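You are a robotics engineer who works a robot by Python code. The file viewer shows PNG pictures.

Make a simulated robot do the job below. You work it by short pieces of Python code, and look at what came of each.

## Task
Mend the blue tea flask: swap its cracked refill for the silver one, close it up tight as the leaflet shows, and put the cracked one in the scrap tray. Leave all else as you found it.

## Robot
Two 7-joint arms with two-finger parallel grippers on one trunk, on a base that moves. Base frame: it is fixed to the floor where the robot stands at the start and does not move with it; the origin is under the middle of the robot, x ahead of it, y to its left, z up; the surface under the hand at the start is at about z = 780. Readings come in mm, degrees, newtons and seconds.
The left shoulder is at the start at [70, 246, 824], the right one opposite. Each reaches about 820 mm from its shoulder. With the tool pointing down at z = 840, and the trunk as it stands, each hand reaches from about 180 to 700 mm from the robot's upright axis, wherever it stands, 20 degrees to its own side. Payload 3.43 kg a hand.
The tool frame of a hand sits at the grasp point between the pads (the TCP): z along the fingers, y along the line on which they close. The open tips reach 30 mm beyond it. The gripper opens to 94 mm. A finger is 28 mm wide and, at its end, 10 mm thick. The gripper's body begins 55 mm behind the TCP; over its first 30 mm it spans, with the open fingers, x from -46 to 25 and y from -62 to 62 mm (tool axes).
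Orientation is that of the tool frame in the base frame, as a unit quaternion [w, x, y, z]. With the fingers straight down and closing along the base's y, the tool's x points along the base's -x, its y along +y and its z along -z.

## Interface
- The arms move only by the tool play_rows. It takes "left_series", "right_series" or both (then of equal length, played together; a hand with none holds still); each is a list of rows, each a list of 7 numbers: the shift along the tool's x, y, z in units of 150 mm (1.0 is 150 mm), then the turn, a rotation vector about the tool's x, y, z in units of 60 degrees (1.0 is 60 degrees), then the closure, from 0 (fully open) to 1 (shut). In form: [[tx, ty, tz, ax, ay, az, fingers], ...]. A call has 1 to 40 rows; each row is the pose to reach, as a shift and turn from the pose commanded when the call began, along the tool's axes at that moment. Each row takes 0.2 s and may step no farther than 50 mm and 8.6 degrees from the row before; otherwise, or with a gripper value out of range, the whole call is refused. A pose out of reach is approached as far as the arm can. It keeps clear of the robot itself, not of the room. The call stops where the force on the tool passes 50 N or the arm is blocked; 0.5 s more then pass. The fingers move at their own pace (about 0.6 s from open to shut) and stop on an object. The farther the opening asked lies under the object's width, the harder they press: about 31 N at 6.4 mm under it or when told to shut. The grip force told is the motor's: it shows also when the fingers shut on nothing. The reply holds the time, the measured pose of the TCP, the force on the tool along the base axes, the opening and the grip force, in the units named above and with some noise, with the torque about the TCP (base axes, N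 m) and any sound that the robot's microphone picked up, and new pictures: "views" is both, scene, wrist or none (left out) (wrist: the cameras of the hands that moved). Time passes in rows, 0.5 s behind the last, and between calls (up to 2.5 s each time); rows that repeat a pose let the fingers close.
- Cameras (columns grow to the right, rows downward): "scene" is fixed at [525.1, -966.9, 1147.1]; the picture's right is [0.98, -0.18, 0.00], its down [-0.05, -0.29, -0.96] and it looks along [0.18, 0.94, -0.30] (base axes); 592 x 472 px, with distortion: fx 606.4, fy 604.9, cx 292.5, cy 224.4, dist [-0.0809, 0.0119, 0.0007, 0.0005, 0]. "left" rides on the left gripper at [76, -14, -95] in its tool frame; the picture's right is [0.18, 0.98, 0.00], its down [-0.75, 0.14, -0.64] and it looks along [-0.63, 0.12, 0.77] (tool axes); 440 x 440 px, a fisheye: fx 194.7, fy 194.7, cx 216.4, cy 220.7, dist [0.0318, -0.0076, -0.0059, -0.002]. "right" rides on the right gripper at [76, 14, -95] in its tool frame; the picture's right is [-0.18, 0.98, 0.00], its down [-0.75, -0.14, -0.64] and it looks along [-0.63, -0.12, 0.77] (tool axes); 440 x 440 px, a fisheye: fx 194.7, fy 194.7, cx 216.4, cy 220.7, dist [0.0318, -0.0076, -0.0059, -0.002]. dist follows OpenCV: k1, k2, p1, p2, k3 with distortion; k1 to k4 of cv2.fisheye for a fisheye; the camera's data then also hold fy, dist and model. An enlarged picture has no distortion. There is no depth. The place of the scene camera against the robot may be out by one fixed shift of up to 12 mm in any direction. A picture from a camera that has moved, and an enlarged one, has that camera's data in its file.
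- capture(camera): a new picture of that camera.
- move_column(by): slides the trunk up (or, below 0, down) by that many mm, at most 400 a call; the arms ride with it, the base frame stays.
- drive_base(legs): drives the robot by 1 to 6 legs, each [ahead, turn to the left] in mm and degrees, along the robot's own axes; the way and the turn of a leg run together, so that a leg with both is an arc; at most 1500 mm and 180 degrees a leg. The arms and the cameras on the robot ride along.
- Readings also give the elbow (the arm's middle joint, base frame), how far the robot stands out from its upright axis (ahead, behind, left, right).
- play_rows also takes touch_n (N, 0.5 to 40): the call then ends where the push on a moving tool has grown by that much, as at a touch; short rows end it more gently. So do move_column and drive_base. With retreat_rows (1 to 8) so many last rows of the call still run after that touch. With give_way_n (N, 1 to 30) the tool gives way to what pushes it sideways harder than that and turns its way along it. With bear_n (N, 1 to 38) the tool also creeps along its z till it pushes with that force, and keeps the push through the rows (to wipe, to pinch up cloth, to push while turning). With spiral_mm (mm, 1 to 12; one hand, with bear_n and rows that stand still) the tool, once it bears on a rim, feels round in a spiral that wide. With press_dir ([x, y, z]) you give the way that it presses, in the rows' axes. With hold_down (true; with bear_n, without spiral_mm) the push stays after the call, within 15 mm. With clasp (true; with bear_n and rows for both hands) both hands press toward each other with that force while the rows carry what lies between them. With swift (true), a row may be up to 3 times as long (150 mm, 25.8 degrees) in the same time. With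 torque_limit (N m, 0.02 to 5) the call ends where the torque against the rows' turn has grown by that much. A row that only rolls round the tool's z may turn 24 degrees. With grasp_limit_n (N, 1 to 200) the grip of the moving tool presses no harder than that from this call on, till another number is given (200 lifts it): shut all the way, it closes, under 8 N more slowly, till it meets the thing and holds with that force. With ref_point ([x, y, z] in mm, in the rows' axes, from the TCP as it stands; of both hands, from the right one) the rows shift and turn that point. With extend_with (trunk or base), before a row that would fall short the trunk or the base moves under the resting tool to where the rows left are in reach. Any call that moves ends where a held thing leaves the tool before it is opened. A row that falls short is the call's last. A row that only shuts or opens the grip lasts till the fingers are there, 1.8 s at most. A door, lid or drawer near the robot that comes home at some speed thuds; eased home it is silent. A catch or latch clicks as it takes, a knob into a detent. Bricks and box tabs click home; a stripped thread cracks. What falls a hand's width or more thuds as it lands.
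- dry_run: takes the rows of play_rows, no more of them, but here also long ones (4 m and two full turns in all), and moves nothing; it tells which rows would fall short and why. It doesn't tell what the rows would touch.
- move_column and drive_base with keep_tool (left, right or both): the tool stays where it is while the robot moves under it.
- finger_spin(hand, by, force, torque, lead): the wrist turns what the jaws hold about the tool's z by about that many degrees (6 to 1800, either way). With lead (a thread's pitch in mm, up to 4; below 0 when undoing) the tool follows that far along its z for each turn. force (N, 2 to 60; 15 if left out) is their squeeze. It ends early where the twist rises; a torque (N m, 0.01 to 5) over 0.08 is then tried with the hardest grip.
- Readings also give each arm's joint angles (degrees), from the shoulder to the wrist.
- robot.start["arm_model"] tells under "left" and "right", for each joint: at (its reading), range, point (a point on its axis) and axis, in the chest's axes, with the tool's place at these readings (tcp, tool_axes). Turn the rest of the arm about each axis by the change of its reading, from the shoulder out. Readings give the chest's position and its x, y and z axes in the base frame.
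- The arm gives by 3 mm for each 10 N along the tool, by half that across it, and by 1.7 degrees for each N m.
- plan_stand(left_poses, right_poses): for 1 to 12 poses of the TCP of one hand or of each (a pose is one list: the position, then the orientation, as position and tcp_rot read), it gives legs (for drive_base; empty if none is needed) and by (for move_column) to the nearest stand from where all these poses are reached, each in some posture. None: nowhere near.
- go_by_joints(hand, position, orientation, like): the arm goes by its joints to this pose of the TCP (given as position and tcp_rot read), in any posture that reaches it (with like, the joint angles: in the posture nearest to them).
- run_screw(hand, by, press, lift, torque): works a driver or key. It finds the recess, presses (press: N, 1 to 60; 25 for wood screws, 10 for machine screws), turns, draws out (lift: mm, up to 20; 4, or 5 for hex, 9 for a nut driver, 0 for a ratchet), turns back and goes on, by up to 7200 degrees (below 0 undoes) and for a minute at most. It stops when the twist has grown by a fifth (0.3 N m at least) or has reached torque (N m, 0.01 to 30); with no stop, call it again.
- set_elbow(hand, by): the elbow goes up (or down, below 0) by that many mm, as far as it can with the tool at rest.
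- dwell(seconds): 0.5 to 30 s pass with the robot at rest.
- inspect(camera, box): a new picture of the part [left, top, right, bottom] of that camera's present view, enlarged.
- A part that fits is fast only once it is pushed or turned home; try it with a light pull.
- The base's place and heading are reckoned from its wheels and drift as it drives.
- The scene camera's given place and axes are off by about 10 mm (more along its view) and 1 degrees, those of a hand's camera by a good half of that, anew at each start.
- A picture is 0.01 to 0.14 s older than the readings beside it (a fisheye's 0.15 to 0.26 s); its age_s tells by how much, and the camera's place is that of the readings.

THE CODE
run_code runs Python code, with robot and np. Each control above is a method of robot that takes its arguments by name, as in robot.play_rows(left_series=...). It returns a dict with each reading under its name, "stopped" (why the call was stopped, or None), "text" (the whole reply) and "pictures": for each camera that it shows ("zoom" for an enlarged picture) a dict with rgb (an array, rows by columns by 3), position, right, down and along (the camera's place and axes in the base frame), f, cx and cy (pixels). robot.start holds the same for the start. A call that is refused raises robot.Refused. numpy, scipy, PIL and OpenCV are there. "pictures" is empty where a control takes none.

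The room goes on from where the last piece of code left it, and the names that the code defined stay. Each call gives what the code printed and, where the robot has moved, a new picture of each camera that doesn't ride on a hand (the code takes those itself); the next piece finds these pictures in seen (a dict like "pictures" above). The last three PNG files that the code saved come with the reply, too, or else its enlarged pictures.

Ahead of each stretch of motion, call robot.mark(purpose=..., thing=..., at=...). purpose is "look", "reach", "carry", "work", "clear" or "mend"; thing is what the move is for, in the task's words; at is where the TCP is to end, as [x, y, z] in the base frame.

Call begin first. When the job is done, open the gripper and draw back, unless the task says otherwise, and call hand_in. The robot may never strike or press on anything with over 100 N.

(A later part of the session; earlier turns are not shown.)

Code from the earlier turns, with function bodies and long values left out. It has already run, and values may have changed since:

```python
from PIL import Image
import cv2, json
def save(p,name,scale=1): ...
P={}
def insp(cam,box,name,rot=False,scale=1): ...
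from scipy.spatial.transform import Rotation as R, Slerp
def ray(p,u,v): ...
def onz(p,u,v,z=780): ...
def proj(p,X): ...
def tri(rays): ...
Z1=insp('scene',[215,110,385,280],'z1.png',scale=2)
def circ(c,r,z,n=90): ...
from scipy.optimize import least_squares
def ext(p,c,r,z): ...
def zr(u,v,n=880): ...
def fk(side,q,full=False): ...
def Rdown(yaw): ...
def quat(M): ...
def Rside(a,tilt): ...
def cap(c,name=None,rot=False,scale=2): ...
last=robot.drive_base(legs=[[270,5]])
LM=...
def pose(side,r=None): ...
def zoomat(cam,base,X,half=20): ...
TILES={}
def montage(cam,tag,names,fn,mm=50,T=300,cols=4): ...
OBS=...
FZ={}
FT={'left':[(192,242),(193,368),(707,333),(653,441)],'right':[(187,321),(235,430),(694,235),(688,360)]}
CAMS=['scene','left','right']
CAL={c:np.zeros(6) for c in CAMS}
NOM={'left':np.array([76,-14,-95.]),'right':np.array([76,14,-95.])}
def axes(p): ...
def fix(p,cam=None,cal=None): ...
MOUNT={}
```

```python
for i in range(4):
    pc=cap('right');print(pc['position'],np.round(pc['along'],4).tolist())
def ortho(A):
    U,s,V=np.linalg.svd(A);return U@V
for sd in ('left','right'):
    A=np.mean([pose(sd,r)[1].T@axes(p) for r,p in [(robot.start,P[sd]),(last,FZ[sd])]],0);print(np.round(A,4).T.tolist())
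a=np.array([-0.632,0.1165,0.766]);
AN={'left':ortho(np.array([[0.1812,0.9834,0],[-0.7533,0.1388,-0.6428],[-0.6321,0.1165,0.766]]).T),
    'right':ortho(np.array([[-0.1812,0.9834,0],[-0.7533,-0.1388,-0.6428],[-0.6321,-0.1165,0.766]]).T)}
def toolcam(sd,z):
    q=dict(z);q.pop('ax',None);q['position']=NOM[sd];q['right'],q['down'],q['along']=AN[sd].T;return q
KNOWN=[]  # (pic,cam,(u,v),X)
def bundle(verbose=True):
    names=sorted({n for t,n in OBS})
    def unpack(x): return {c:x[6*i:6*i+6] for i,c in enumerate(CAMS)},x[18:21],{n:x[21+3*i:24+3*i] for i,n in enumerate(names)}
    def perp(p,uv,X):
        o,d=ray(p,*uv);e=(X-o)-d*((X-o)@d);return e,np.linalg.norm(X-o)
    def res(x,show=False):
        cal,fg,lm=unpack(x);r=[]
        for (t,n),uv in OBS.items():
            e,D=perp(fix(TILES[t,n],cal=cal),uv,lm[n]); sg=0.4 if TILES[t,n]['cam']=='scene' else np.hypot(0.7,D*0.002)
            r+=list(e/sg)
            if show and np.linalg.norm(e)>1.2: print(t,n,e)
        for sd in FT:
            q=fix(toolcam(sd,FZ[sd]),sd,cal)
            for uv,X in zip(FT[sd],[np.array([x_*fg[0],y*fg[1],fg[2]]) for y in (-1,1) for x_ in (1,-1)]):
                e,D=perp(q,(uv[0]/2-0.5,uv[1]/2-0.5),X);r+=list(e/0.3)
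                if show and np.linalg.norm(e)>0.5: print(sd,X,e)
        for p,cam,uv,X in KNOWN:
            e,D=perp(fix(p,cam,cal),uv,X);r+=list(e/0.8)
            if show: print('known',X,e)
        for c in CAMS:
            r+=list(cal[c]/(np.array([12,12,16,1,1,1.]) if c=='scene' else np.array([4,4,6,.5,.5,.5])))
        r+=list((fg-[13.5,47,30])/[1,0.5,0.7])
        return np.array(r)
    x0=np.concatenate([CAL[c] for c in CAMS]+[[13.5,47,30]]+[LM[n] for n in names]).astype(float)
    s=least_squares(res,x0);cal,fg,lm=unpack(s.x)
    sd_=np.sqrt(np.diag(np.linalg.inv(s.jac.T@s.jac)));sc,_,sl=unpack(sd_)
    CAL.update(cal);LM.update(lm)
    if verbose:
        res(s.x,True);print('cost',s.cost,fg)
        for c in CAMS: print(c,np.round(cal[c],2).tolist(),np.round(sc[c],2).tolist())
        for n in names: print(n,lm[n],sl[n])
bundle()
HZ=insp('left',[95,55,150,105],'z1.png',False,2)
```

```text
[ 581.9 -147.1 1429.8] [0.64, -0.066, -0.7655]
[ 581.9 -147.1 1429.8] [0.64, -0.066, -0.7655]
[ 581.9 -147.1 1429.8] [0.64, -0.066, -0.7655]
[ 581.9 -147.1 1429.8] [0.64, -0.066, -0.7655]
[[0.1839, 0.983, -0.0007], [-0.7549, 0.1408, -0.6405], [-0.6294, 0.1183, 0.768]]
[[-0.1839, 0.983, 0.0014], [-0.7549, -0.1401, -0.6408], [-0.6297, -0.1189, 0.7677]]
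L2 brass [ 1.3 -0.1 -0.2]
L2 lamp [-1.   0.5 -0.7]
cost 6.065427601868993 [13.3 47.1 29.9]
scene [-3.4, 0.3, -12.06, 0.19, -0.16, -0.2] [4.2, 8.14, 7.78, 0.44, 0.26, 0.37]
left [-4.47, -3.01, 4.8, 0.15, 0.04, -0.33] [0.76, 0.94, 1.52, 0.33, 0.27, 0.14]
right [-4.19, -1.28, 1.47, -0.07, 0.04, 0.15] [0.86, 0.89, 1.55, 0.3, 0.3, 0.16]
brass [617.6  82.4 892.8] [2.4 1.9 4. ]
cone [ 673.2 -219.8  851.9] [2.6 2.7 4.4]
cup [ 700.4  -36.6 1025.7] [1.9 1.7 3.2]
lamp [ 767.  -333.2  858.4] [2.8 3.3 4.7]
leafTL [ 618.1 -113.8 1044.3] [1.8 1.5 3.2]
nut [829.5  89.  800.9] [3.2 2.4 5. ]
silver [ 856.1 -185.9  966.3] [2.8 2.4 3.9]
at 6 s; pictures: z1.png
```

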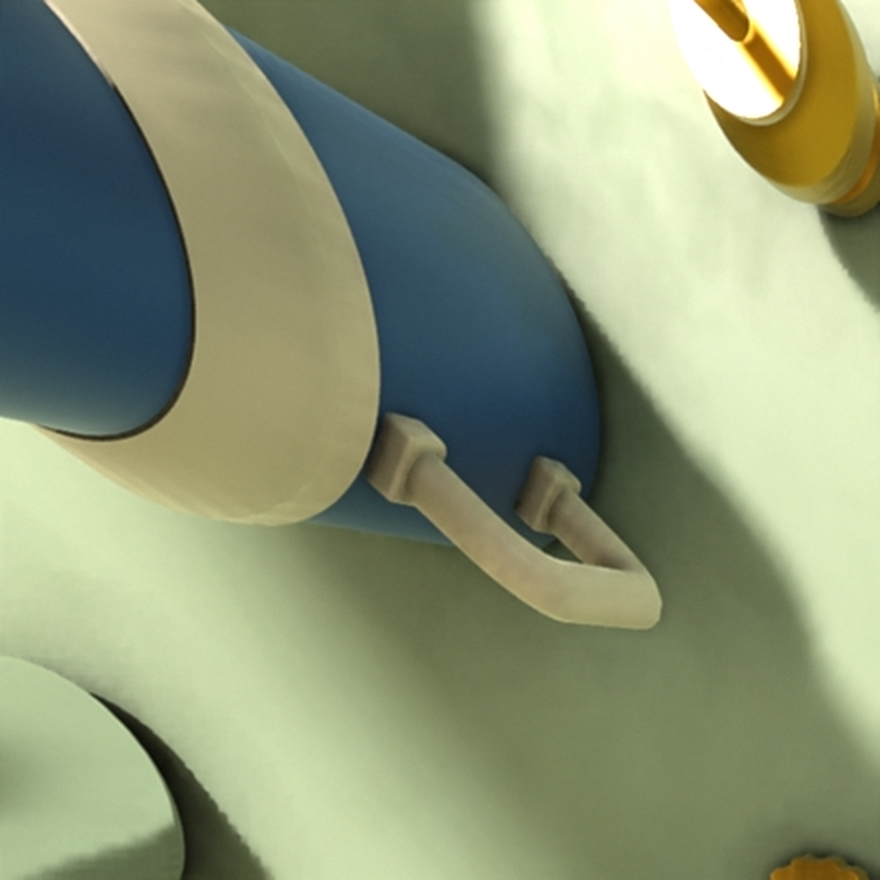

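```python
AN={'left':ortho(np.array([[0.184,0.983,0],[-0.7549,0.141,-0.6405],[-0.6295,0.1182,0.768]]).T),
    'right':ortho(np.array([[-0.184,0.983,0],[-0.7549,-0.141,-0.6405],[-0.6295,-0.1182,0.768]]).T)}
bundle(False);print(LM['cup'])
FC=LM['cup'][:2].copy()
Z1f=fix(Z1,'scene')
for n,o in dict(bot=[424,726,931],shoulder_bot=[412,743,488],shoulder_mid=[411,744,428],shoulder_top=[446,711,296],cup_top=[448,708,97]).items():
    s=least_squares(lambda x:(np.array(ext(Z1f,FC,x[0],x[1]))[[0,1,3]]-o),[43,900],diff_step=1e-3);print(n,s.x,s.fun)
def hplane(p,uv,a,c):
    o,d=ray(p,*uv);n=np.array([-np.sin(np.radians(a)),np.cos(np.radians(a)),0])
    t=(np.r_[c,0]-o)@n/(d@n);X=o+t*d;return np.array([np.hypot(*(X[:2]-c)),X[2]])
for u,v in [(425,472),(560,505),(560,592),(640,598)]:
    print([(a,hplane(fix(HZ,'left'),(u/2,v/2),a,FC)) for a in (56,60,64)])

CMD={s:pose(s) for s in ('left','right')}; GR={'left':0.,'right':0.}
def clo(w): return float(np.clip(1-w/94.,0,1))
def path(side,wps,v=40,w=8.0,n=None,blend=25):
    """wps: list of (pos,R,opening or None). Returns dense eased list of poses."""
    p0,M0=CMD[side]; ps=[p0];Ms=[M0];gs=[GR[side]]
    for wp in wps:
        ps.append(np.array(wp[0],float) if wp[0] is not None else ps[-1]);Ms.append(wp[1] if wp[1] is not None else Ms[-1]);gs.append(clo(wp[2]) if len(wp)>2 and wp[2] is not None else gs[-1])
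    Rs=R.from_matrix(np.array(Ms));ps=np.array(ps)
    cost=[max(np.linalg.norm(ps[i+1]-ps[i])/v,np.degrees((Rs[i].inv()*Rs[i+1]).magnitude())/w,1e-3) for i in range(len(wps))]
    s=np.r_[0,np.cumsum(cost)];T=s[-1]
    N=n or int(np.ceil(T+1.0))
    wt=np.ones(N)
    if N>=3: wt[0]=0.55;wt[-1]=0.45
    u=np.clip(np.cumsum(wt)/wt.sum()*T,0,T)
    sl=Slerp(s,Rs);out=[]
    for x in u:
        h=min(blend/v,x,T-x); xs=np.linspace(x-h,x+h,9)
        out.append((np.array([np.interp(xs,s,ps[:,k]).mean() for k in range(3)]),sl(x).as_matrix(),float(np.interp(x,s,gs))))
    return out
def rows(side,pl):
    p0,M0=CMD[side];out=[];prev=np.zeros(3)
    for p,M,g in pl:
        rv=R.from_matrix(M0.T@M).as_rotvec(degrees=True);a=np.linalg.norm(rv)
        if a>1 and np.linalg.norm(rv*(a-360)/a-prev)<np.linalg.norm(rv-prev): rv=rv*(a-360)/a
        prev=rv;out.append([float(x) for x in np.r_[M0.T@(p-p0)/150,rv/60,g]])
    return out
def brief(r,sides=('left','right')):
    print('t',r['t'],'stopped:',r['stopped'],{k:v for k,v in r.items() if not k.startswith(('left_','right_','chest','trunk','robot x','stands')) and k not in('t','stopped','text','pictures')})
    for s in sides:
        p,M=pose(s,r)
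        print(s,p,'cmd',CMD[s][0],'z-ax',np.round(M[:,2],3).tolist(),'yaw %.1f'%np.degrees(np.arctan2(-M[0,1],M[1,1])),'F',r[s+'_contact_force'],'T',r[s+'_ft_torque'],'open',r[s+'_opening'],'grip',r[s+'_grasp_force'],'\n   q',r[s+'_joint angles'],'elbow',r[s+'_elbow'],{k:v for k,v in r.items() if k.startswith(s+'_') and k[len(s)+1:] not in('position','tcp_rot','contact_force','ft_torque','opening','grasp_force','joint angles','elbow')})
    print('chest z',r['chest position'][2])
def play(pls,dry=False,quiet=False,**kw):
    global last
    a={s+'_series':rows(s,pl) for s,pl in pls.items()}
    if dry:
        t=robot.dry_run(**a)['text'];print('dry',{s:len(pl) for s,pl in pls.items()},t);return t
    last=robot.play_rows(**a,**kw)
    for s,pl in pls.items():
        GR[s]=pl[-1][2]
        CMD[s]=pose(s) if (last['stopped'] or 'bear_n' in kw or 'give_way_n' in kw) else (pl[-1][0].copy(),pl[-1][1].copy())
    if not quiet: brief(last)
    return last
def go(dry=False,v=40,w=8.0,blend=25,hold=0,**kw):
    wp={s:kw.pop(s) for s in ('left','right') if s in kw}
    n=max(len(path(s,wp[s],v,w,blend=blend)) for s in wp)
    pls={s:path(s,wp[s],v,w,n,blend) for s in wp}
    for s in pls: pls[s]+= [pls[s][-1]]*hold
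    return play(pls,dry,**kw)
HA=60;h=np.array([np.cos(np.radians(HA)),np.sin(np.radians(HA)),0]);ML=Rside(HA,8)
GL=np.r_[FC,893]+h*87
go(dry=True,left=[(GL-ML[:,2]*70,ML,55),(GL,ML,55)],right=[([*FC,1090],Rdown(-30),94),([*FC,1010],Rdown(-30),94)])
```

```text
[ 700.6  -36.5 1025.4]
bot [ 45.8 782.8] [-1.4 -1.4 -0. ]
shoulder_bot [ 48.2 916.2] [-1.5 -1.5 -0. ]
shoulder_mid [ 48.3 933.3] [-1.2 -1.2 -0. ]
shoulder_top [ 38.  968.3] [-1.6 -1.6 -0. ]
cup_top [  36.7 1023. ] [-0.1 -0.1 -0. ]
[(56, array([ 46.2, 881.5])), (60, array([ 50.6, 892.3])), (64, array([ 56.3, 905.4]))]
[(56, array([ 46.5, 800.2])), (60, array([ 51. , 812.8])), (64, array([ 56.7, 828.1]))]
[(56, array([ 78.5, 864.4])), (60, array([ 84.8, 883. ])), (64, array([ 92.8, 905.1]))]
[(56, array([ 76.9, 802.8])), (60, array([ 83.1, 823.1])), (64, array([ 91. , 847.3]))]
dry {'left': 15, 'right': 15} every row is in reach
at 6 s; pictures: scene
```

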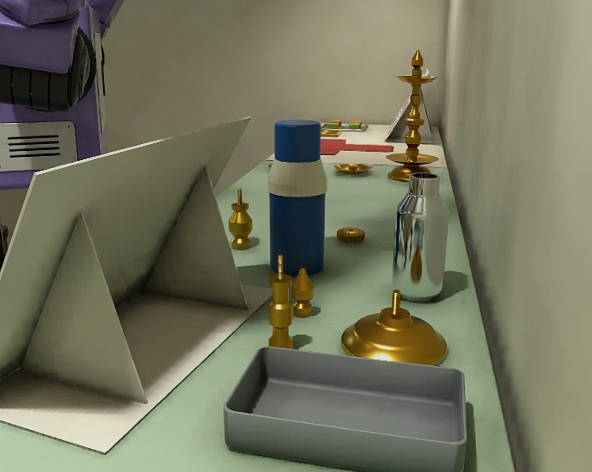

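```python
HA=61.5;h=np.array([np.cos(np.radians(HA)),np.sin(np.radians(HA)),0]);ML=Rside(HA,8)
GL=np.r_[FC,891]+h*89
robot.mark(purpose="reach",thing="blue tea flask (handle and cup)",at=[*map(float,FC),1085])
go(left=[(GL-ML[:,2]*150+[0,0,40],Rside(HA,20),60),(GL-ML[:,2]*65,ML,50)],right=[([*FC,1170],Rdown(-5),94),([*FC,1085],Rdown(-10),94)],blend=50)
LM.pop('board',None)
montage('left','L3',['brass','cup','cone','lamp','silver'],'m2.png',cols=5,T=240,mm=40);montage('right','R3',['nut','brass','silver','cup','cone','lamp'],'m3.png',cols=3)
L3=cap('left','left.png')
SZ3=robot.inspect(camera='scene',box=[235,30,360,130])['pictures']['zoom'];PR3=pose('right')
```

```text
t 10.0 stopped: None {"left joints allow a turn about the tool's z of": [260.0, -80.0], "right joints allow a turn about the tool's z of": [110.0, -330.0]}
left [772.1 100.2 900.1] cmd [773.8  98.3 900. ] z-ax [-0.477, -0.869, -0.135] yaw 61.3 F [-0.3, 0.0, -0.9] T [-0.02, -0.01, -0.02] open 49.1 grip 0.0 
   q [97.8, 8.3, 22.7, 57.0, 79.9, -116.1, 84.2] elbow [606.9, 313.0, 1133.4] {}
right [ 703.5  -36.2 1086.2] cmd [ 700.6  -36.5 1085. ] z-ax [-0.006, -0.001, -1.0] yaw -9.8 F [-0.5, -0.4, -0.7] T [-0.02, 0.0, 0.0] open 94.0 grip 0.0 
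   q [141.9, 27.8, 58.3, 106.4, -19.0, -93.5, 103.1] elbow [548.1, -325.5, 1327.3] {}
chest z 1124.1
at 10 s; pictures: scene, m2.png, m3.png, left.png
```

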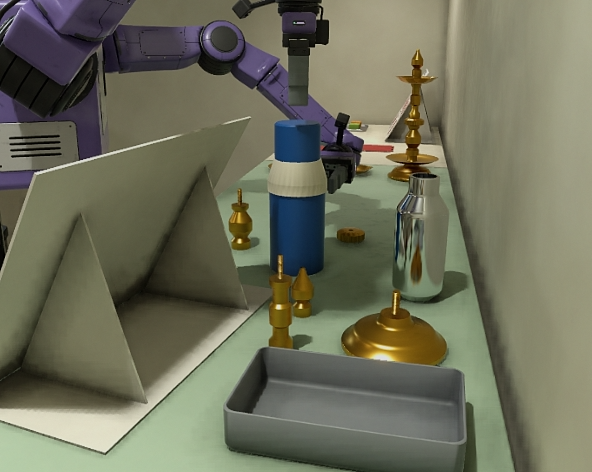

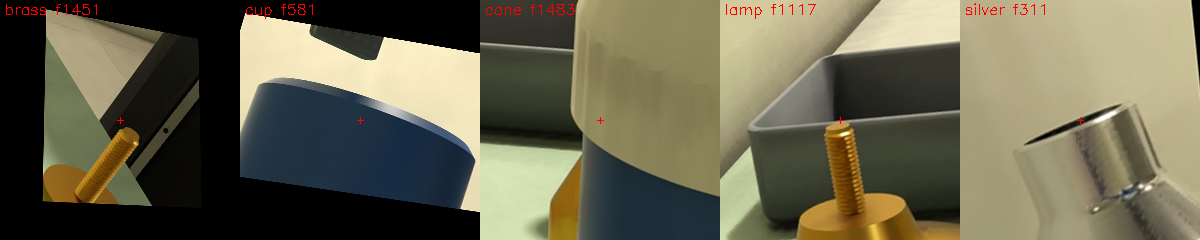

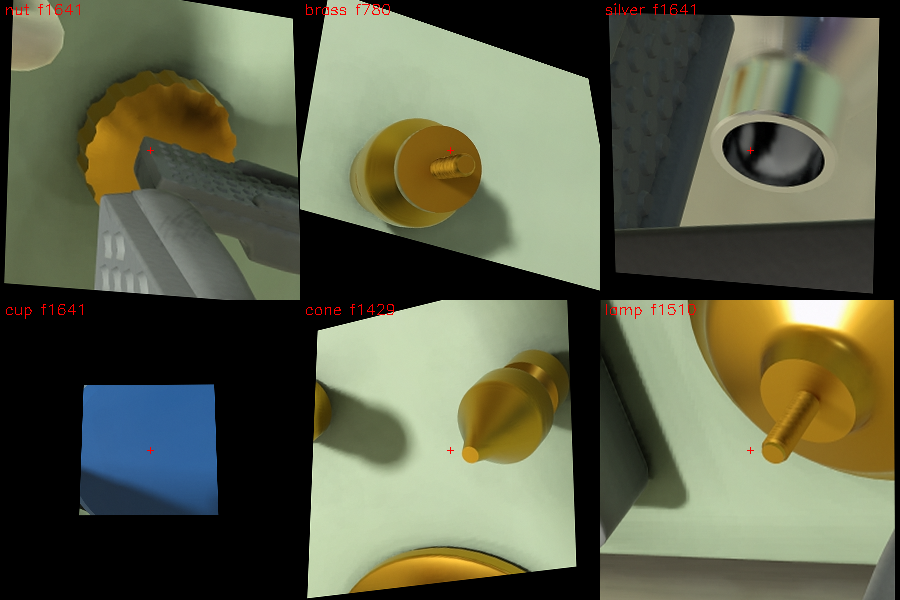

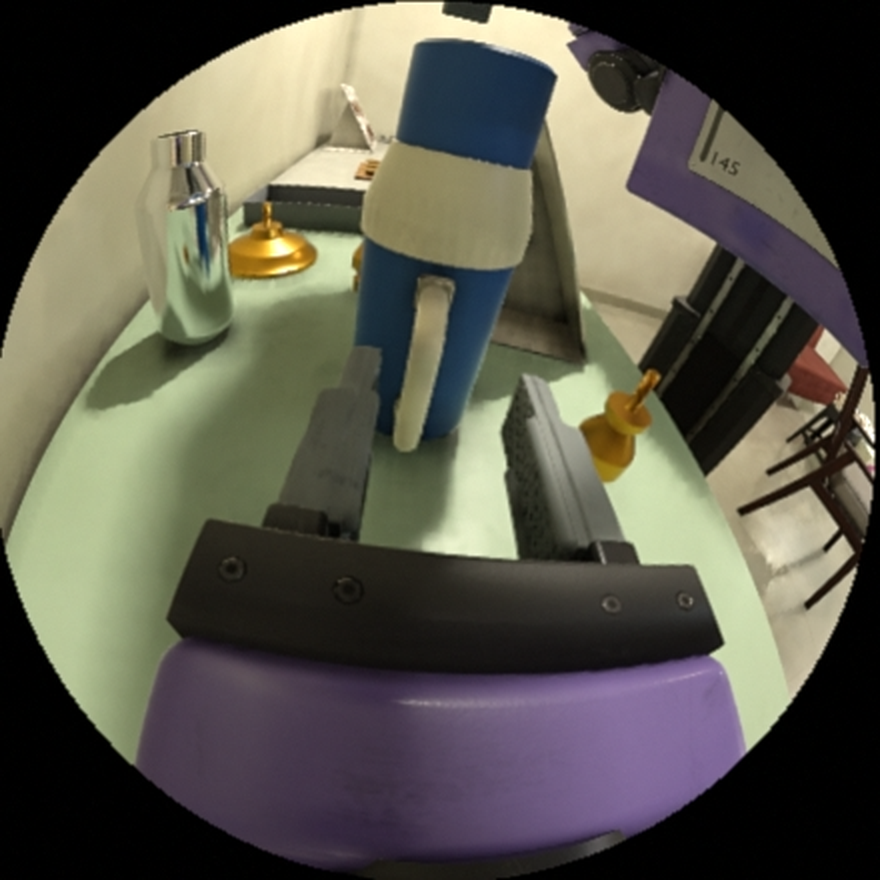

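```python
OBS.update({('L3','brass'):(130,133),('L3','lamp'):(838,127),('L3','silver'):(1075,125),('R3','brass'):(465,164),('R3','silver'):(774,153),('R3','cone'):(471,455),('R3','lamp'):(773,453)})
CZ=insp('right',[140,110,290,260],'z1.png',False,2)
HZ2=insp('left',[160,110,280,230],'z2.png',False,2)
save(SZ3,'z3.png',2)
p,M=PR3
print((proj(fix(SZ3,'scene'),[p+M@np.array([x,y,30]) for y in (-55,47) for x in (14,-14)])+.5)*2)
print(CZ['position']-M@NOM['right'],HZ2['position']-pose('left')[1]@NOM['left'])
```

```text
[[527.7 727.2]
 [705.4 728.6]
 [523.2 666.8]
 [683.4 668.1]]
[ 703.2  -35.5 1086.2] [772.1  99.1 899.4]
at 10 s; pictures: z1.png, z2.png, z3.png
```

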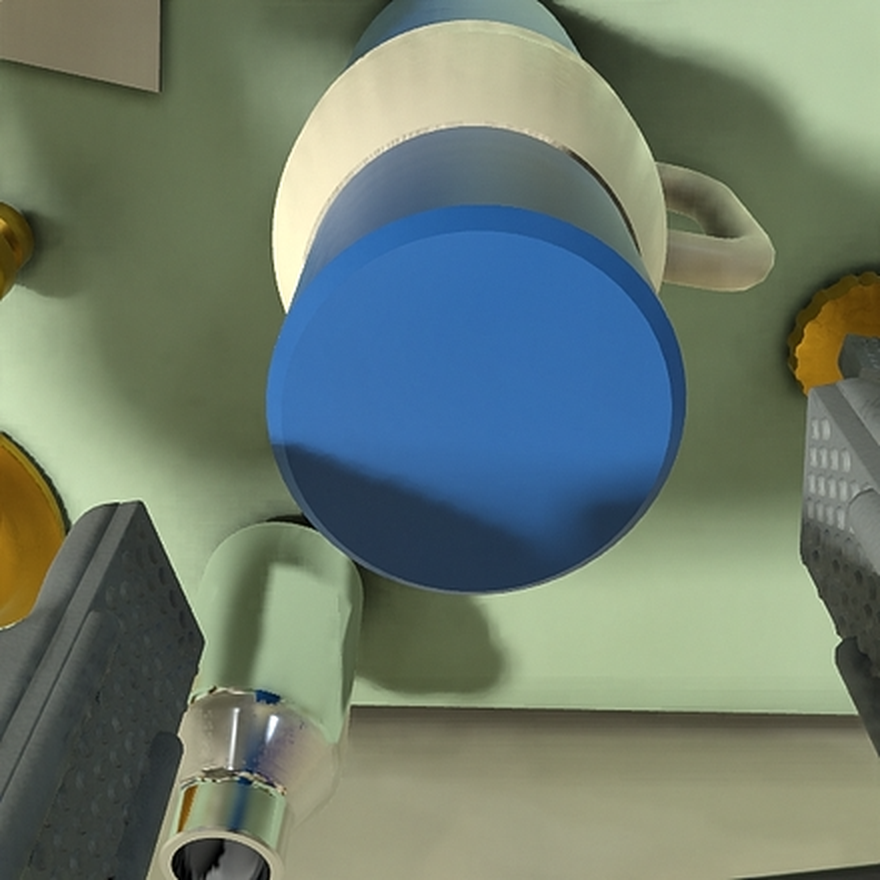

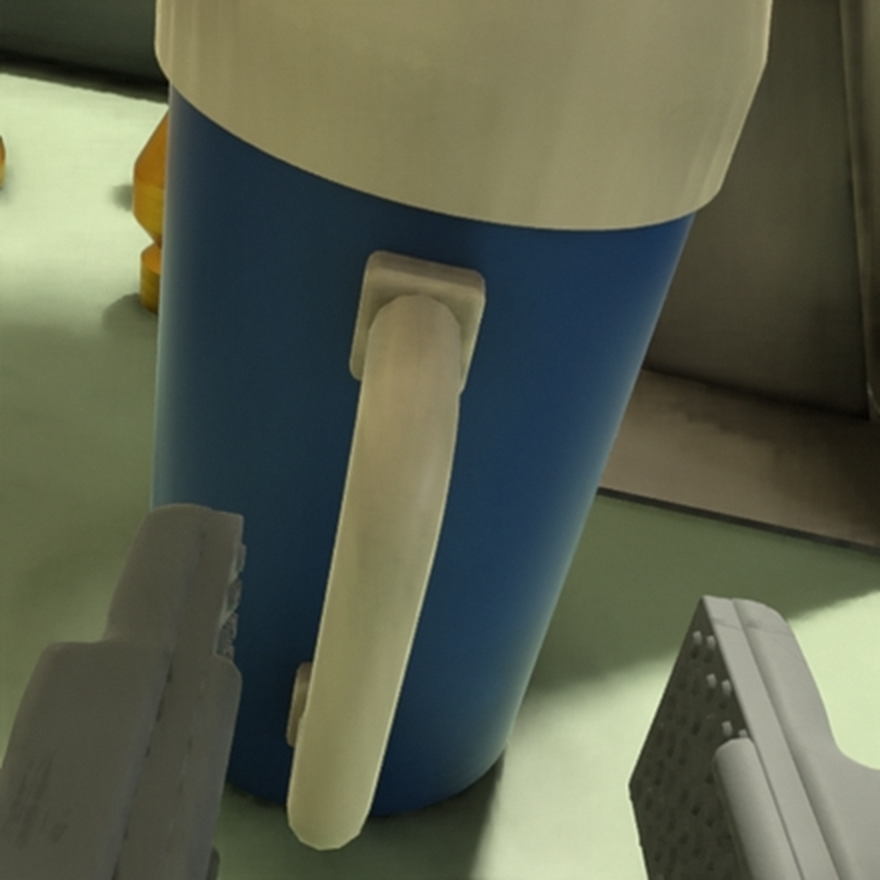

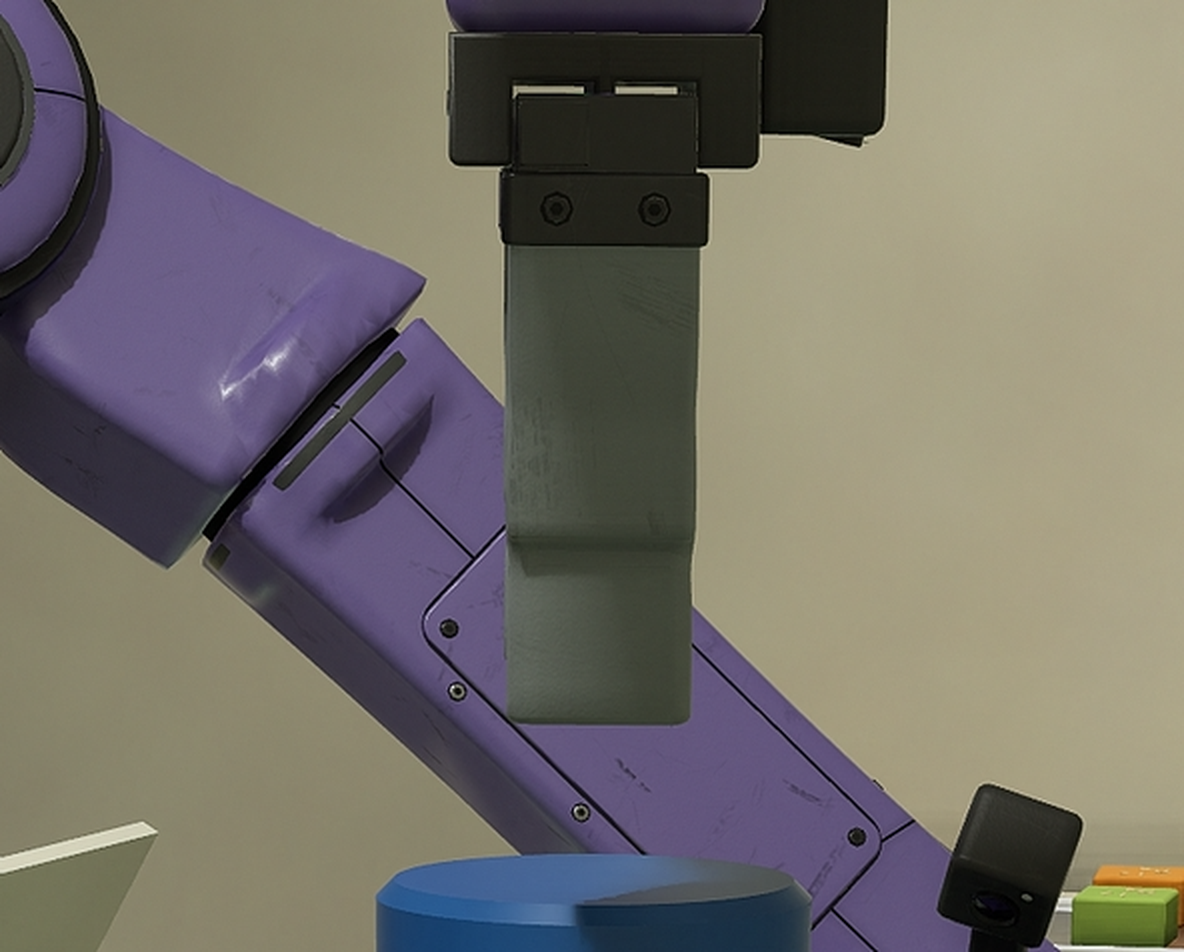

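```python
def h2(u,v): return ((u+0.5)/2-0.5,(v+0.5)/2-0.5)
def fitc(p,uvs,z):
    pts=np.array([onz(p,*h2(*uv),z) for uv in uvs])
    s=least_squares(lambda x:np.hypot(pts[:,0]-x[0],pts[:,1]-x[1])-x[2],[*pts[:,:2].mean(0),30]);return s.x,s.fun
p,M=PR3
KNOWN.append((SZ3,'scene',h2(599.5,724),p+[-.15,.35,0]+M@np.array([0,-54,30])))
x,f_=fitc(fix(CZ,'right'),[(282,400),(480,230),(672,405),(480,592),(335,283),(622,283)],1025);print(x,f_)
TILES['R3','cup']=dict(CZ,cam='right');OBS['R3','cup']=tuple(proj(fix(CZ,'right'),[*x[:2],1025])[0])
bundle()
FC=LM['cup'][:2].copy()
Z1f=fix(Z1,'scene')
for n,o in dict(bot=[424,726,931],shoulder_bot=[412,743,488],shoulder_mid=[411,744,428],shoulder_top=[446,711,296],cup_top=[448,708,97]).items():
    s=least_squares(lambda x:(np.array(ext(Z1f,FC,x[0],x[1]))[[0,1,3]]-o),[43,900],diff_step=1e-3);print(n,s.x,s.fun)
def oncyl(p,uv,c,r):
    o,d=ray(p,*uv);a=d[:2]@d[:2];b=(o[:2]-c)@d[:2];cc=(o[:2]-c)@(o[:2]-c)-r*r
    X=o+d*(-b-np.sqrt(b*b-a*cc))/a;return X,round(float(np.degrees(np.arctan2(X[1]-c[1],X[0]-c[0]))),1)
Hf=fix(HZ2,'left')
for uv,r in [((415,338),52),((376,600),93),((330,800),93)]: print(oncyl(Hf,h2(*uv),FC,r))
for uv in [(680,260),(735,264),(722,200)]: print([hplane(fix(CZ,'right'),h2(*uv),a,FC) for a in (60,62,64)],onz(fix(CZ,'right'),*h2(*uv),897))
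for uv in [(168,130),(152,490),(690,220),(510,730)]:
    o,d=ray(Hf,*h2(*uv));print('body edge dist',np.cross(d[:2]/np.linalg.norm(d[:2]),FC-o[:2]))
```

```text
[704.7 -35.3  33.8] [-0.2 -0.3 -0.2  0.1  0.3  0.2]
L2 brass [ 1.7 -0.1 -0.2]
L2 silver [ 0.8  1.1 -0.8]
L2 lamp [-1.2  0.6 -0.8]
R2 cup [1.1 0.5 0.5]
L3 silver [ 0.7 -0.1  1.8]
R3 brass [-1.6 -0.6 -0.2]
R3 cone [-1.3  0.  -0.2]
known [ 694.   -89.1 1056.3] [-0.4  0.1  0.7]
cost 20.10829209931666 [13.6 47.9 30.1]
scene [-2.0, 12.53, -18.33, 0.78, -0.03, -0.37] [3.1, 4.83, 4.22, 0.29, 0.19, 0.2]
left [-5.42, -3.83, 2.59, -0.4, 0.26, -0.29] [0.45, 0.56, 1.02, 0.17, 0.15, 0.1]
right [-3.88, -1.75, -0.72, -0.46, -0.04, 0.27] [0.46, 0.54, 1.02, 0.11, 0.15, 0.12]
brass [621.   83.5 891.7] [0.8 0.8 0.9]
cone [ 676.9 -220.4  847.7] [0.9 1.4 1.1]
cup [ 703.7  -35.5 1024.7] [0.6 0.7 0.7]
lamp [ 771.3 -334.7  853.4] [0.9 1.8 1.1]
leafTL [ 620.4 -113.2 1042.2] [0.7 1.2 0.9]
nut [834.6  90.3 800.3] [1.1 1.5 1.7]
silver [ 861.2 -186.1  963.7] [0.8 1.2 0.7]
bot [ 46.1 780. ] [-3.9 -3.9 -0.1]
shoulder_bot [ 48.7 914. ] [-2.9 -2.9 -0. ]
shoulder_mid [ 48.7 931.3] [-2.4 -2.4 -0. ]
shoulder_top [ 38.4 966.6] [-2.4 -2.4 -0. ]
cup_top [  37.1 1021.7] [-0.3 -0.3 -0. ]
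(array([730.3,   9.2, 897. ]), 59.3)
(array([750.7,  44.8, 879.2]), 59.7)
(array([750.8,  44.7, 837.1]), 59.6)
[array([ 60.3, 904.6]), array([ 58.3, 911.8]), array([ 56.5, 918.7])] [736.8  17.5 897. ]
[array([ 77.5, 899.2]), array([ 74.4, 908.7]), array([ 71.6, 917.4])] [743.4  32.  897. ]
[array([ 89.6, 828.2]), array([ 85.5, 841.9]), array([ 81.9, 854.3])] [725.1  31.6 897. ]
body edge dist -46.6627499834736
body edge dist -46.18980109456477
body edge dist 44.496425444384144
body edge dist 45.44927492163882
at 10 s; pictures: none, as the robot has not moved
```

```python
def meas(side):
    p,M=pose(side);c=cap(side);M2=ortho(axes(c)@AN[side].T);Mm=ortho(M+M2)
    return (p+c['position']-M2@NOM[side])/2,Mm
def sync(*sides):
    for s in sides or ('left','right'): CMD[s]=meas(s)
sync()
FC=np.array([704.,-35.5]);HA=60.;h=np.array([np.cos(np.radians(HA)),np.sin(np.radians(HA)),0]);ML=Rside(HA,8)
GL=np.array([748.4,40.8,892])
Y0=-10
robot.mark(purpose="reach",thing="blue tea flask (handle and cup)",at=[704,-35.5,1006])
go(left=[(GL,ML,40)],right=[([*FC,1060],Rdown(Y0),94),([*FC,1006],Rdown(Y0),94)],v=25,blend=10)
def grip(**kw):
    ws={s:kw.pop(s) for s in ('left','right') if s in kw}
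    return play({s:[(CMD[s][0],CMD[s][1],clo(w))] for s,w in ws.items()},**kw)
if not last['stopped']:
    grip(left=0,right=0)
cap('left','left.png');cap('right','right.png');
```

```text
t 11.7 stopped: None {"left joints allow a turn about the tool's z of": [250.0, -90.0], "right joints allow a turn about the tool's z of": [130.0, -330.0]}
left [752.1  41.4 891.5] cmd [748.4  40.8 892. ] z-ax [-0.493, -0.859, -0.138] yaw 60.1 F [0.1, -0.5, -0.1] T [-0.02, 0.02, -0.02] open 41.2 grip 0.1 
   q [99.3, 1.8, 21.6, 61.7, 81.3, -108.5, 77.5] elbow [609.6, 281.8, 1145.7] {}
right [ 702.1  -36.9 1005.5] cmd [ 704.   -35.5 1006. ] z-ax [-0.006, 0.001, -1.0] yaw -10.2 F [0.5, -1.6, 0.0] T [0.02, -0.03, 0.01] open 94.0 grip 0.0 
   q [135.0, 27.8, 54.8, 112.2, -32.0, -81.4, 103.3] elbow [567.7, -327.9, 1302.0] {}
chest z 1124.3
t 12.6 stopped: None {"left joints allow a turn about the tool's z of": [250.0, -90.0], "right joints allow a turn about the tool's z of": [130.0, -330.0]}
left [751.7  41.6 891.4] cmd [748.4  40.8 892. ] z-ax [-0.497, -0.857, -0.138] yaw 59.9 F [-0.2, 2.2, 0.7] T [-0.07, -0.13, -0.21] open 13.7 grip 30.9 
   q [99.2, 1.7, 21.7, 61.4, 81.2, -108.9, 77.5] elbow [607.7, 282.4, 1144.2] {'left_mean force': [-1.01, 1.11, 0.53]}
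right [ 702.3  -37.3 1006.8] cmd [ 704.   -35.5 1006. ] z-ax [-0.002, -0.002, -1.0] yaw -10.1 F [2.7, -0.9, 0.9] T [-0.01, 0.02, 0.03] open 74.6 grip 30.9 
   q [135.1, 27.7, 54.7, 112.2, -32.3, -81.3, 103.2] elbow [568.6, -328.1, 1300.7] {'right_mean force': [1.93, -0.29, 0.36]}
chest z 1124.3
at 13 s; pictures: scene, left.png, right.png
```

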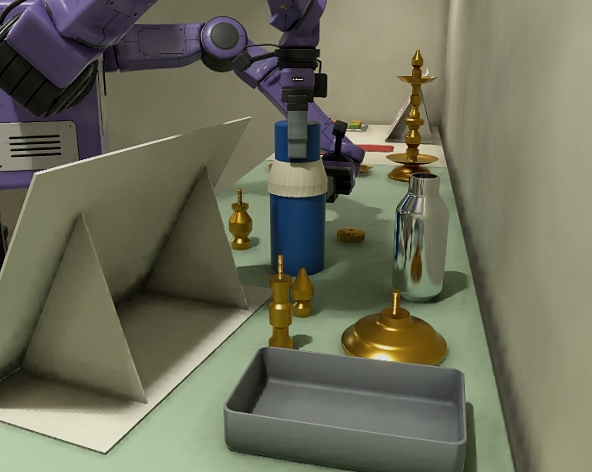

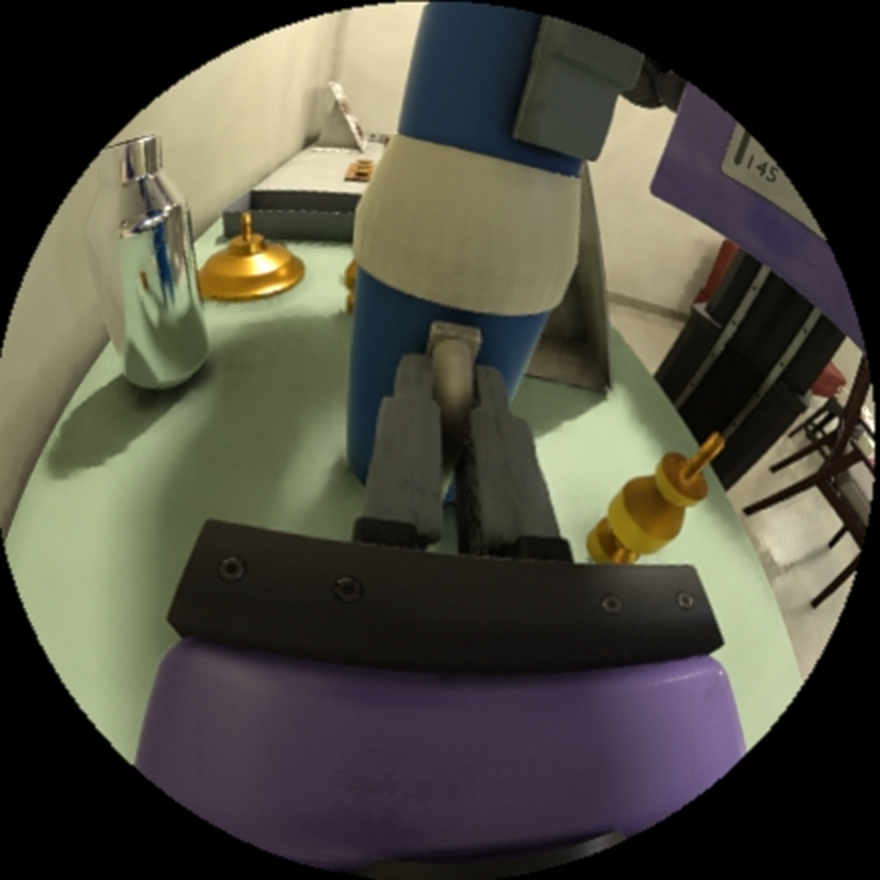

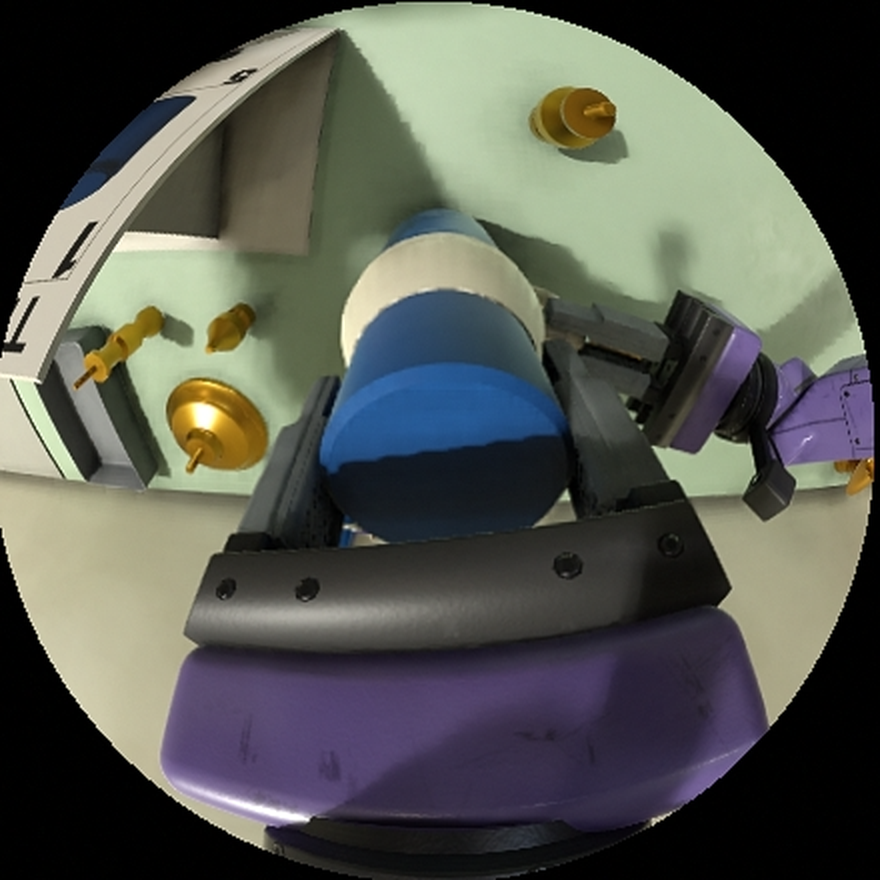

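```python
sync('right'); CUP_ON=CMD['right']; print(CUP_ON[0])
SZ4=insp('scene',[235,105,365,215],'z0.png',scale=2)
robot.mark(purpose="work",thing="flask cup",at=[702,-37,1021])
go(right=[(CMD['right'][0]+[0,0,15],None,None)],v=3,touch_n=10)
print(last['text'])
insp('scene',[235,105,365,215],'z1.png',scale=2);
```

```text
[ 703.   -37.  1006.4]
t 14.8 stopped: None {"right joints allow a turn about the tool's z of": [120.0, -330.0], 'heard': 'pop'}
left [751.7  40.6 891.1] cmd [748.4  40.8 892. ] z-ax [-0.496, -0.857, -0.137] yaw 60.0 F [-0.2, 1.6, 0.0] T [-0.09, 0.03, -0.08] open 13.6 grip 31.2 
   q [99.2, 1.8, 21.6, 61.6, 81.3, -108.7, 77.5] elbow [610.4, 281.8, 1143.9] {}
right [ 701.8  -35.2 1018.8] cmd [ 703.   -37.  1021.4] z-ax [-0.004, -0.004, -1.0] yaw -10.1 F [0.3, -1.9, -0.4] T [-0.07, -0.01, 0.03] open 74.6 grip 30.8 
   q [136.5, 27.4, 55.0, 111.3, -29.8, -82.9, 102.9] elbow [567.3, -325.4, 1308.4] {}
chest z 1124.3
t: 14.8
left_position: [751.7, 40.6, 891.1]
left_tcp_rot: [-0.569, -0.377, 0.653, -0.328]
left_contact_force: [-0.2, 1.6, 0.0]
left_ft_torque: [-0.09, 0.03, -0.08]
left_opening: 13.6
left_grasp_force: 31.2
left_joint angles: [99.2, 1.8, 21.6, 61.6, 81.3, -108.7, 77.5]
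left_elbow: [610.4, 281.8, 1143.9]
right_position: [701.8, -35.2, 1018.8]
right_tcp_rot: [-0.002, 0.088, 0.996, -0.002]
right_contact_force: [0.3, -1.9, -0.4]
right_ft_torque: [-0.07, -0.01, 0.03]
right_opening: 74.6
right_grasp_force: 30.8
right_joint angles: [136.5, 27.4, 55.0, 111.3, -29.8, -82.9, 102.9]
right_elbow: [567.3, -325.4, 1308.4]
right joints allow a turn about the tool's z of: [120.0, -330.0]
trunk travel left (down, up): [-705.0, 135.0]
robot x, y, heading: [270.2, 11.6, 4.8]
stands out: [649.0, 272.0, 310.0, 431.0]
chest position: [270.3, 9.7, 1124.3]
chest axes: [[0.9968, 0.0804, -0.0002], [-0.0804, 0.9968, -0.0001], [0.0002, 0.0001, 1.0]]
heard: pop
at 15 s; pictures: scene, z0.png, z1.png
```

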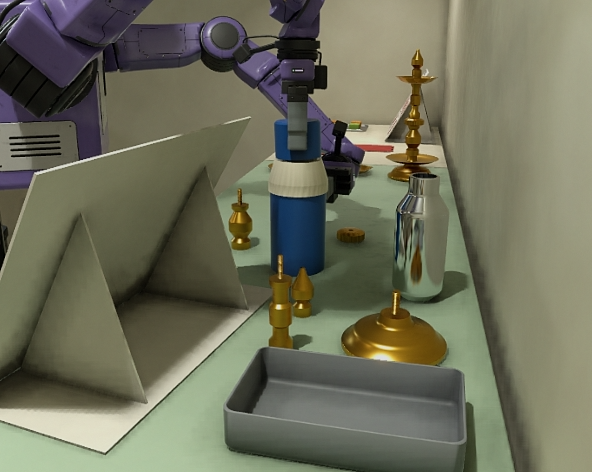

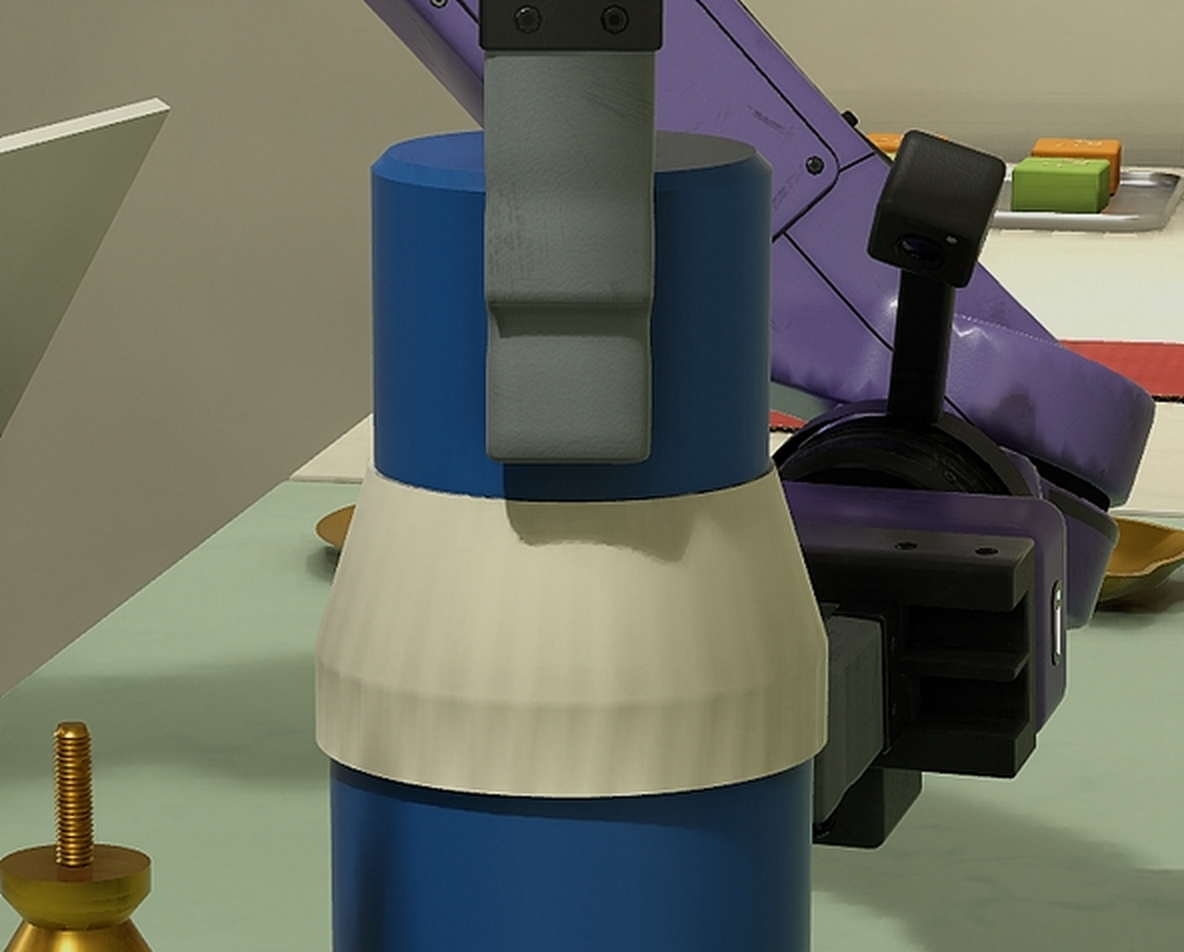

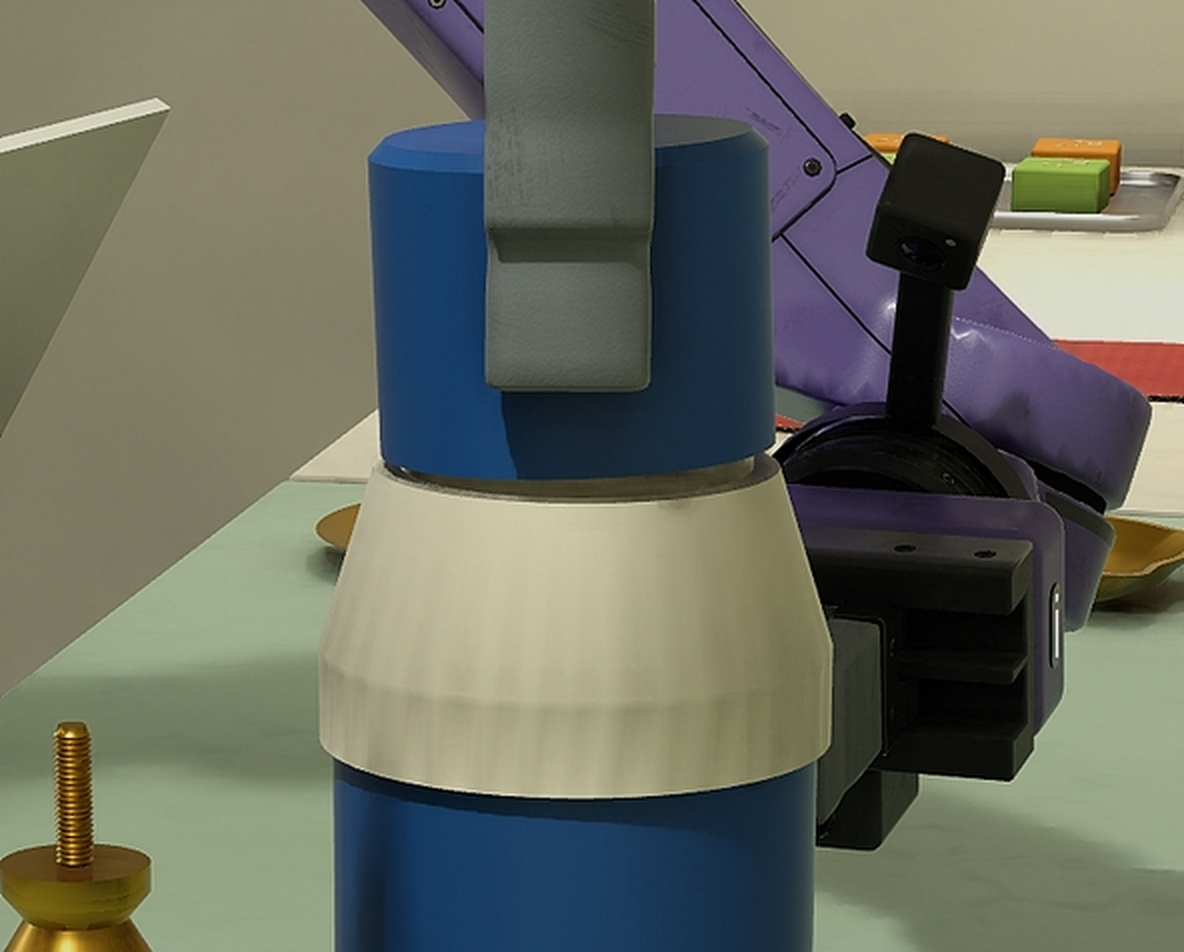

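```python
PA=np.array([858.,-48])
wps=[([703,-36,1092],Rdown(Y0),None),([*PA,1070],Rdown(45),None),([*PA,845],Rdown(45),None)]
t=go(dry=True,right=wps)
if 'every row' in t:
    robot.mark(purpose="carry",thing="flask cup",at=[858,-48,828])
    go(right=wps,v=32,blend=22)
insp('scene',[235,105,465,290],'z1.png',scale=2);
```

```text
dry {'right': 16} every row is in reach
t 18.9 stopped: None {"right joints allow a turn about the tool's z of": [190.0, -210.0]}
left [751.7  40.3 891.1] cmd [748.4  40.8 892. ] z-ax [-0.493, -0.859, -0.141] yaw 60.1 F [0.7, 0.4, 0.0] T [-0.03, -0.05, -0.09] open 13.6 grip 30.6 
   q [99.1, 1.8, 21.6, 61.5, 81.3, -108.7, 77.4] elbow [613.1, 283.4, 1143.0] {}
right [857.4 -48.  845.6] cmd [858. -48. 845.] z-ax [0.001, 0.007, -1.0] yaw 45.0 F [0.0, -0.1, -0.7] T [0.0, 0.04, -0.01] open 74.6 grip 30.9 
   q [95.5, 21.2, 65.8, 73.2, -54.0, -83.2, 32.3] elbow [641.6, -286.9, 1139.2] {}
chest z 1125.6
at 19 s; pictures: scene, z1.png
```

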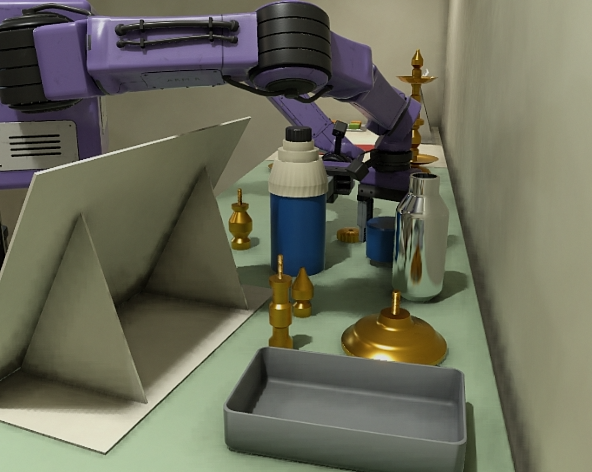

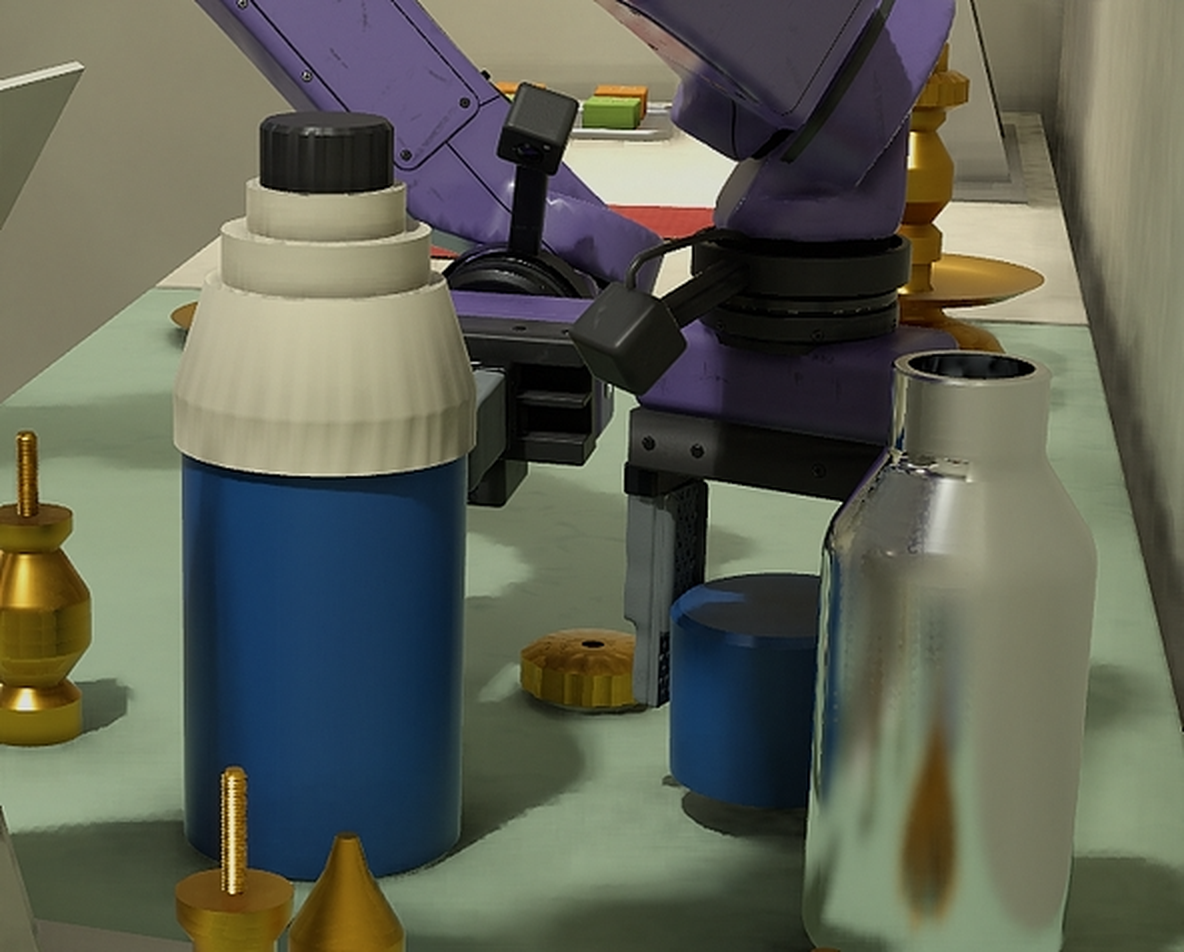

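```python
go(right=[([*PA,823],Rdown(45),None)],v=3,touch_n=3)
CUP_PARK=meas('right')
SZ5=insp('scene',[245,115,355,205],'z1.png',scale=2)
LZ5=insp('left',[170,5,310,165],'z2.png',scale=2)
```

```text
t 21.0 stopped: stopped in row 8 (right hand): the force on the tool changed by as much as was asked; the commanded pose now lies on the row's line, as far along as the tool got {"right joints allow a turn about the tool's z of": [190.0, -210.0], 'stopped in row 8 (right hand)': "the force on the tool changed by as much as was asked; the commanded pose now lies on the row's line, as far along as the tool got"}
left [751.6  40.3 891.2] cmd [748.4  40.8 892. ] z-ax [-0.493, -0.859, -0.141] yaw 60.1 F [-0.9, 0.3, 0.3] T [-0.06, -0.02, -0.04] open 13.6 grip 30.9 
   q [99.1, 1.8, 21.6, 61.6, 81.3, -108.6, 77.3] elbow [613.1, 283.4, 1143.0] {}
right [858.2 -48.  828.6] cmd [858.2 -48.  828.6] z-ax [-0.002, 0.006, -1.0] yaw 45.0 F [0.4, -0.1, 0.8] T [-0.05, 0.01, 0.01] open 74.6 grip 31.1 
   q [94.2, 20.3, 64.9, 71.7, -54.7, -81.4, 31.3] elbow [647.0, -281.3, 1133.6] {}
chest z 1125.6
at 21 s; pictures: scene, z1.png, z2.png
```

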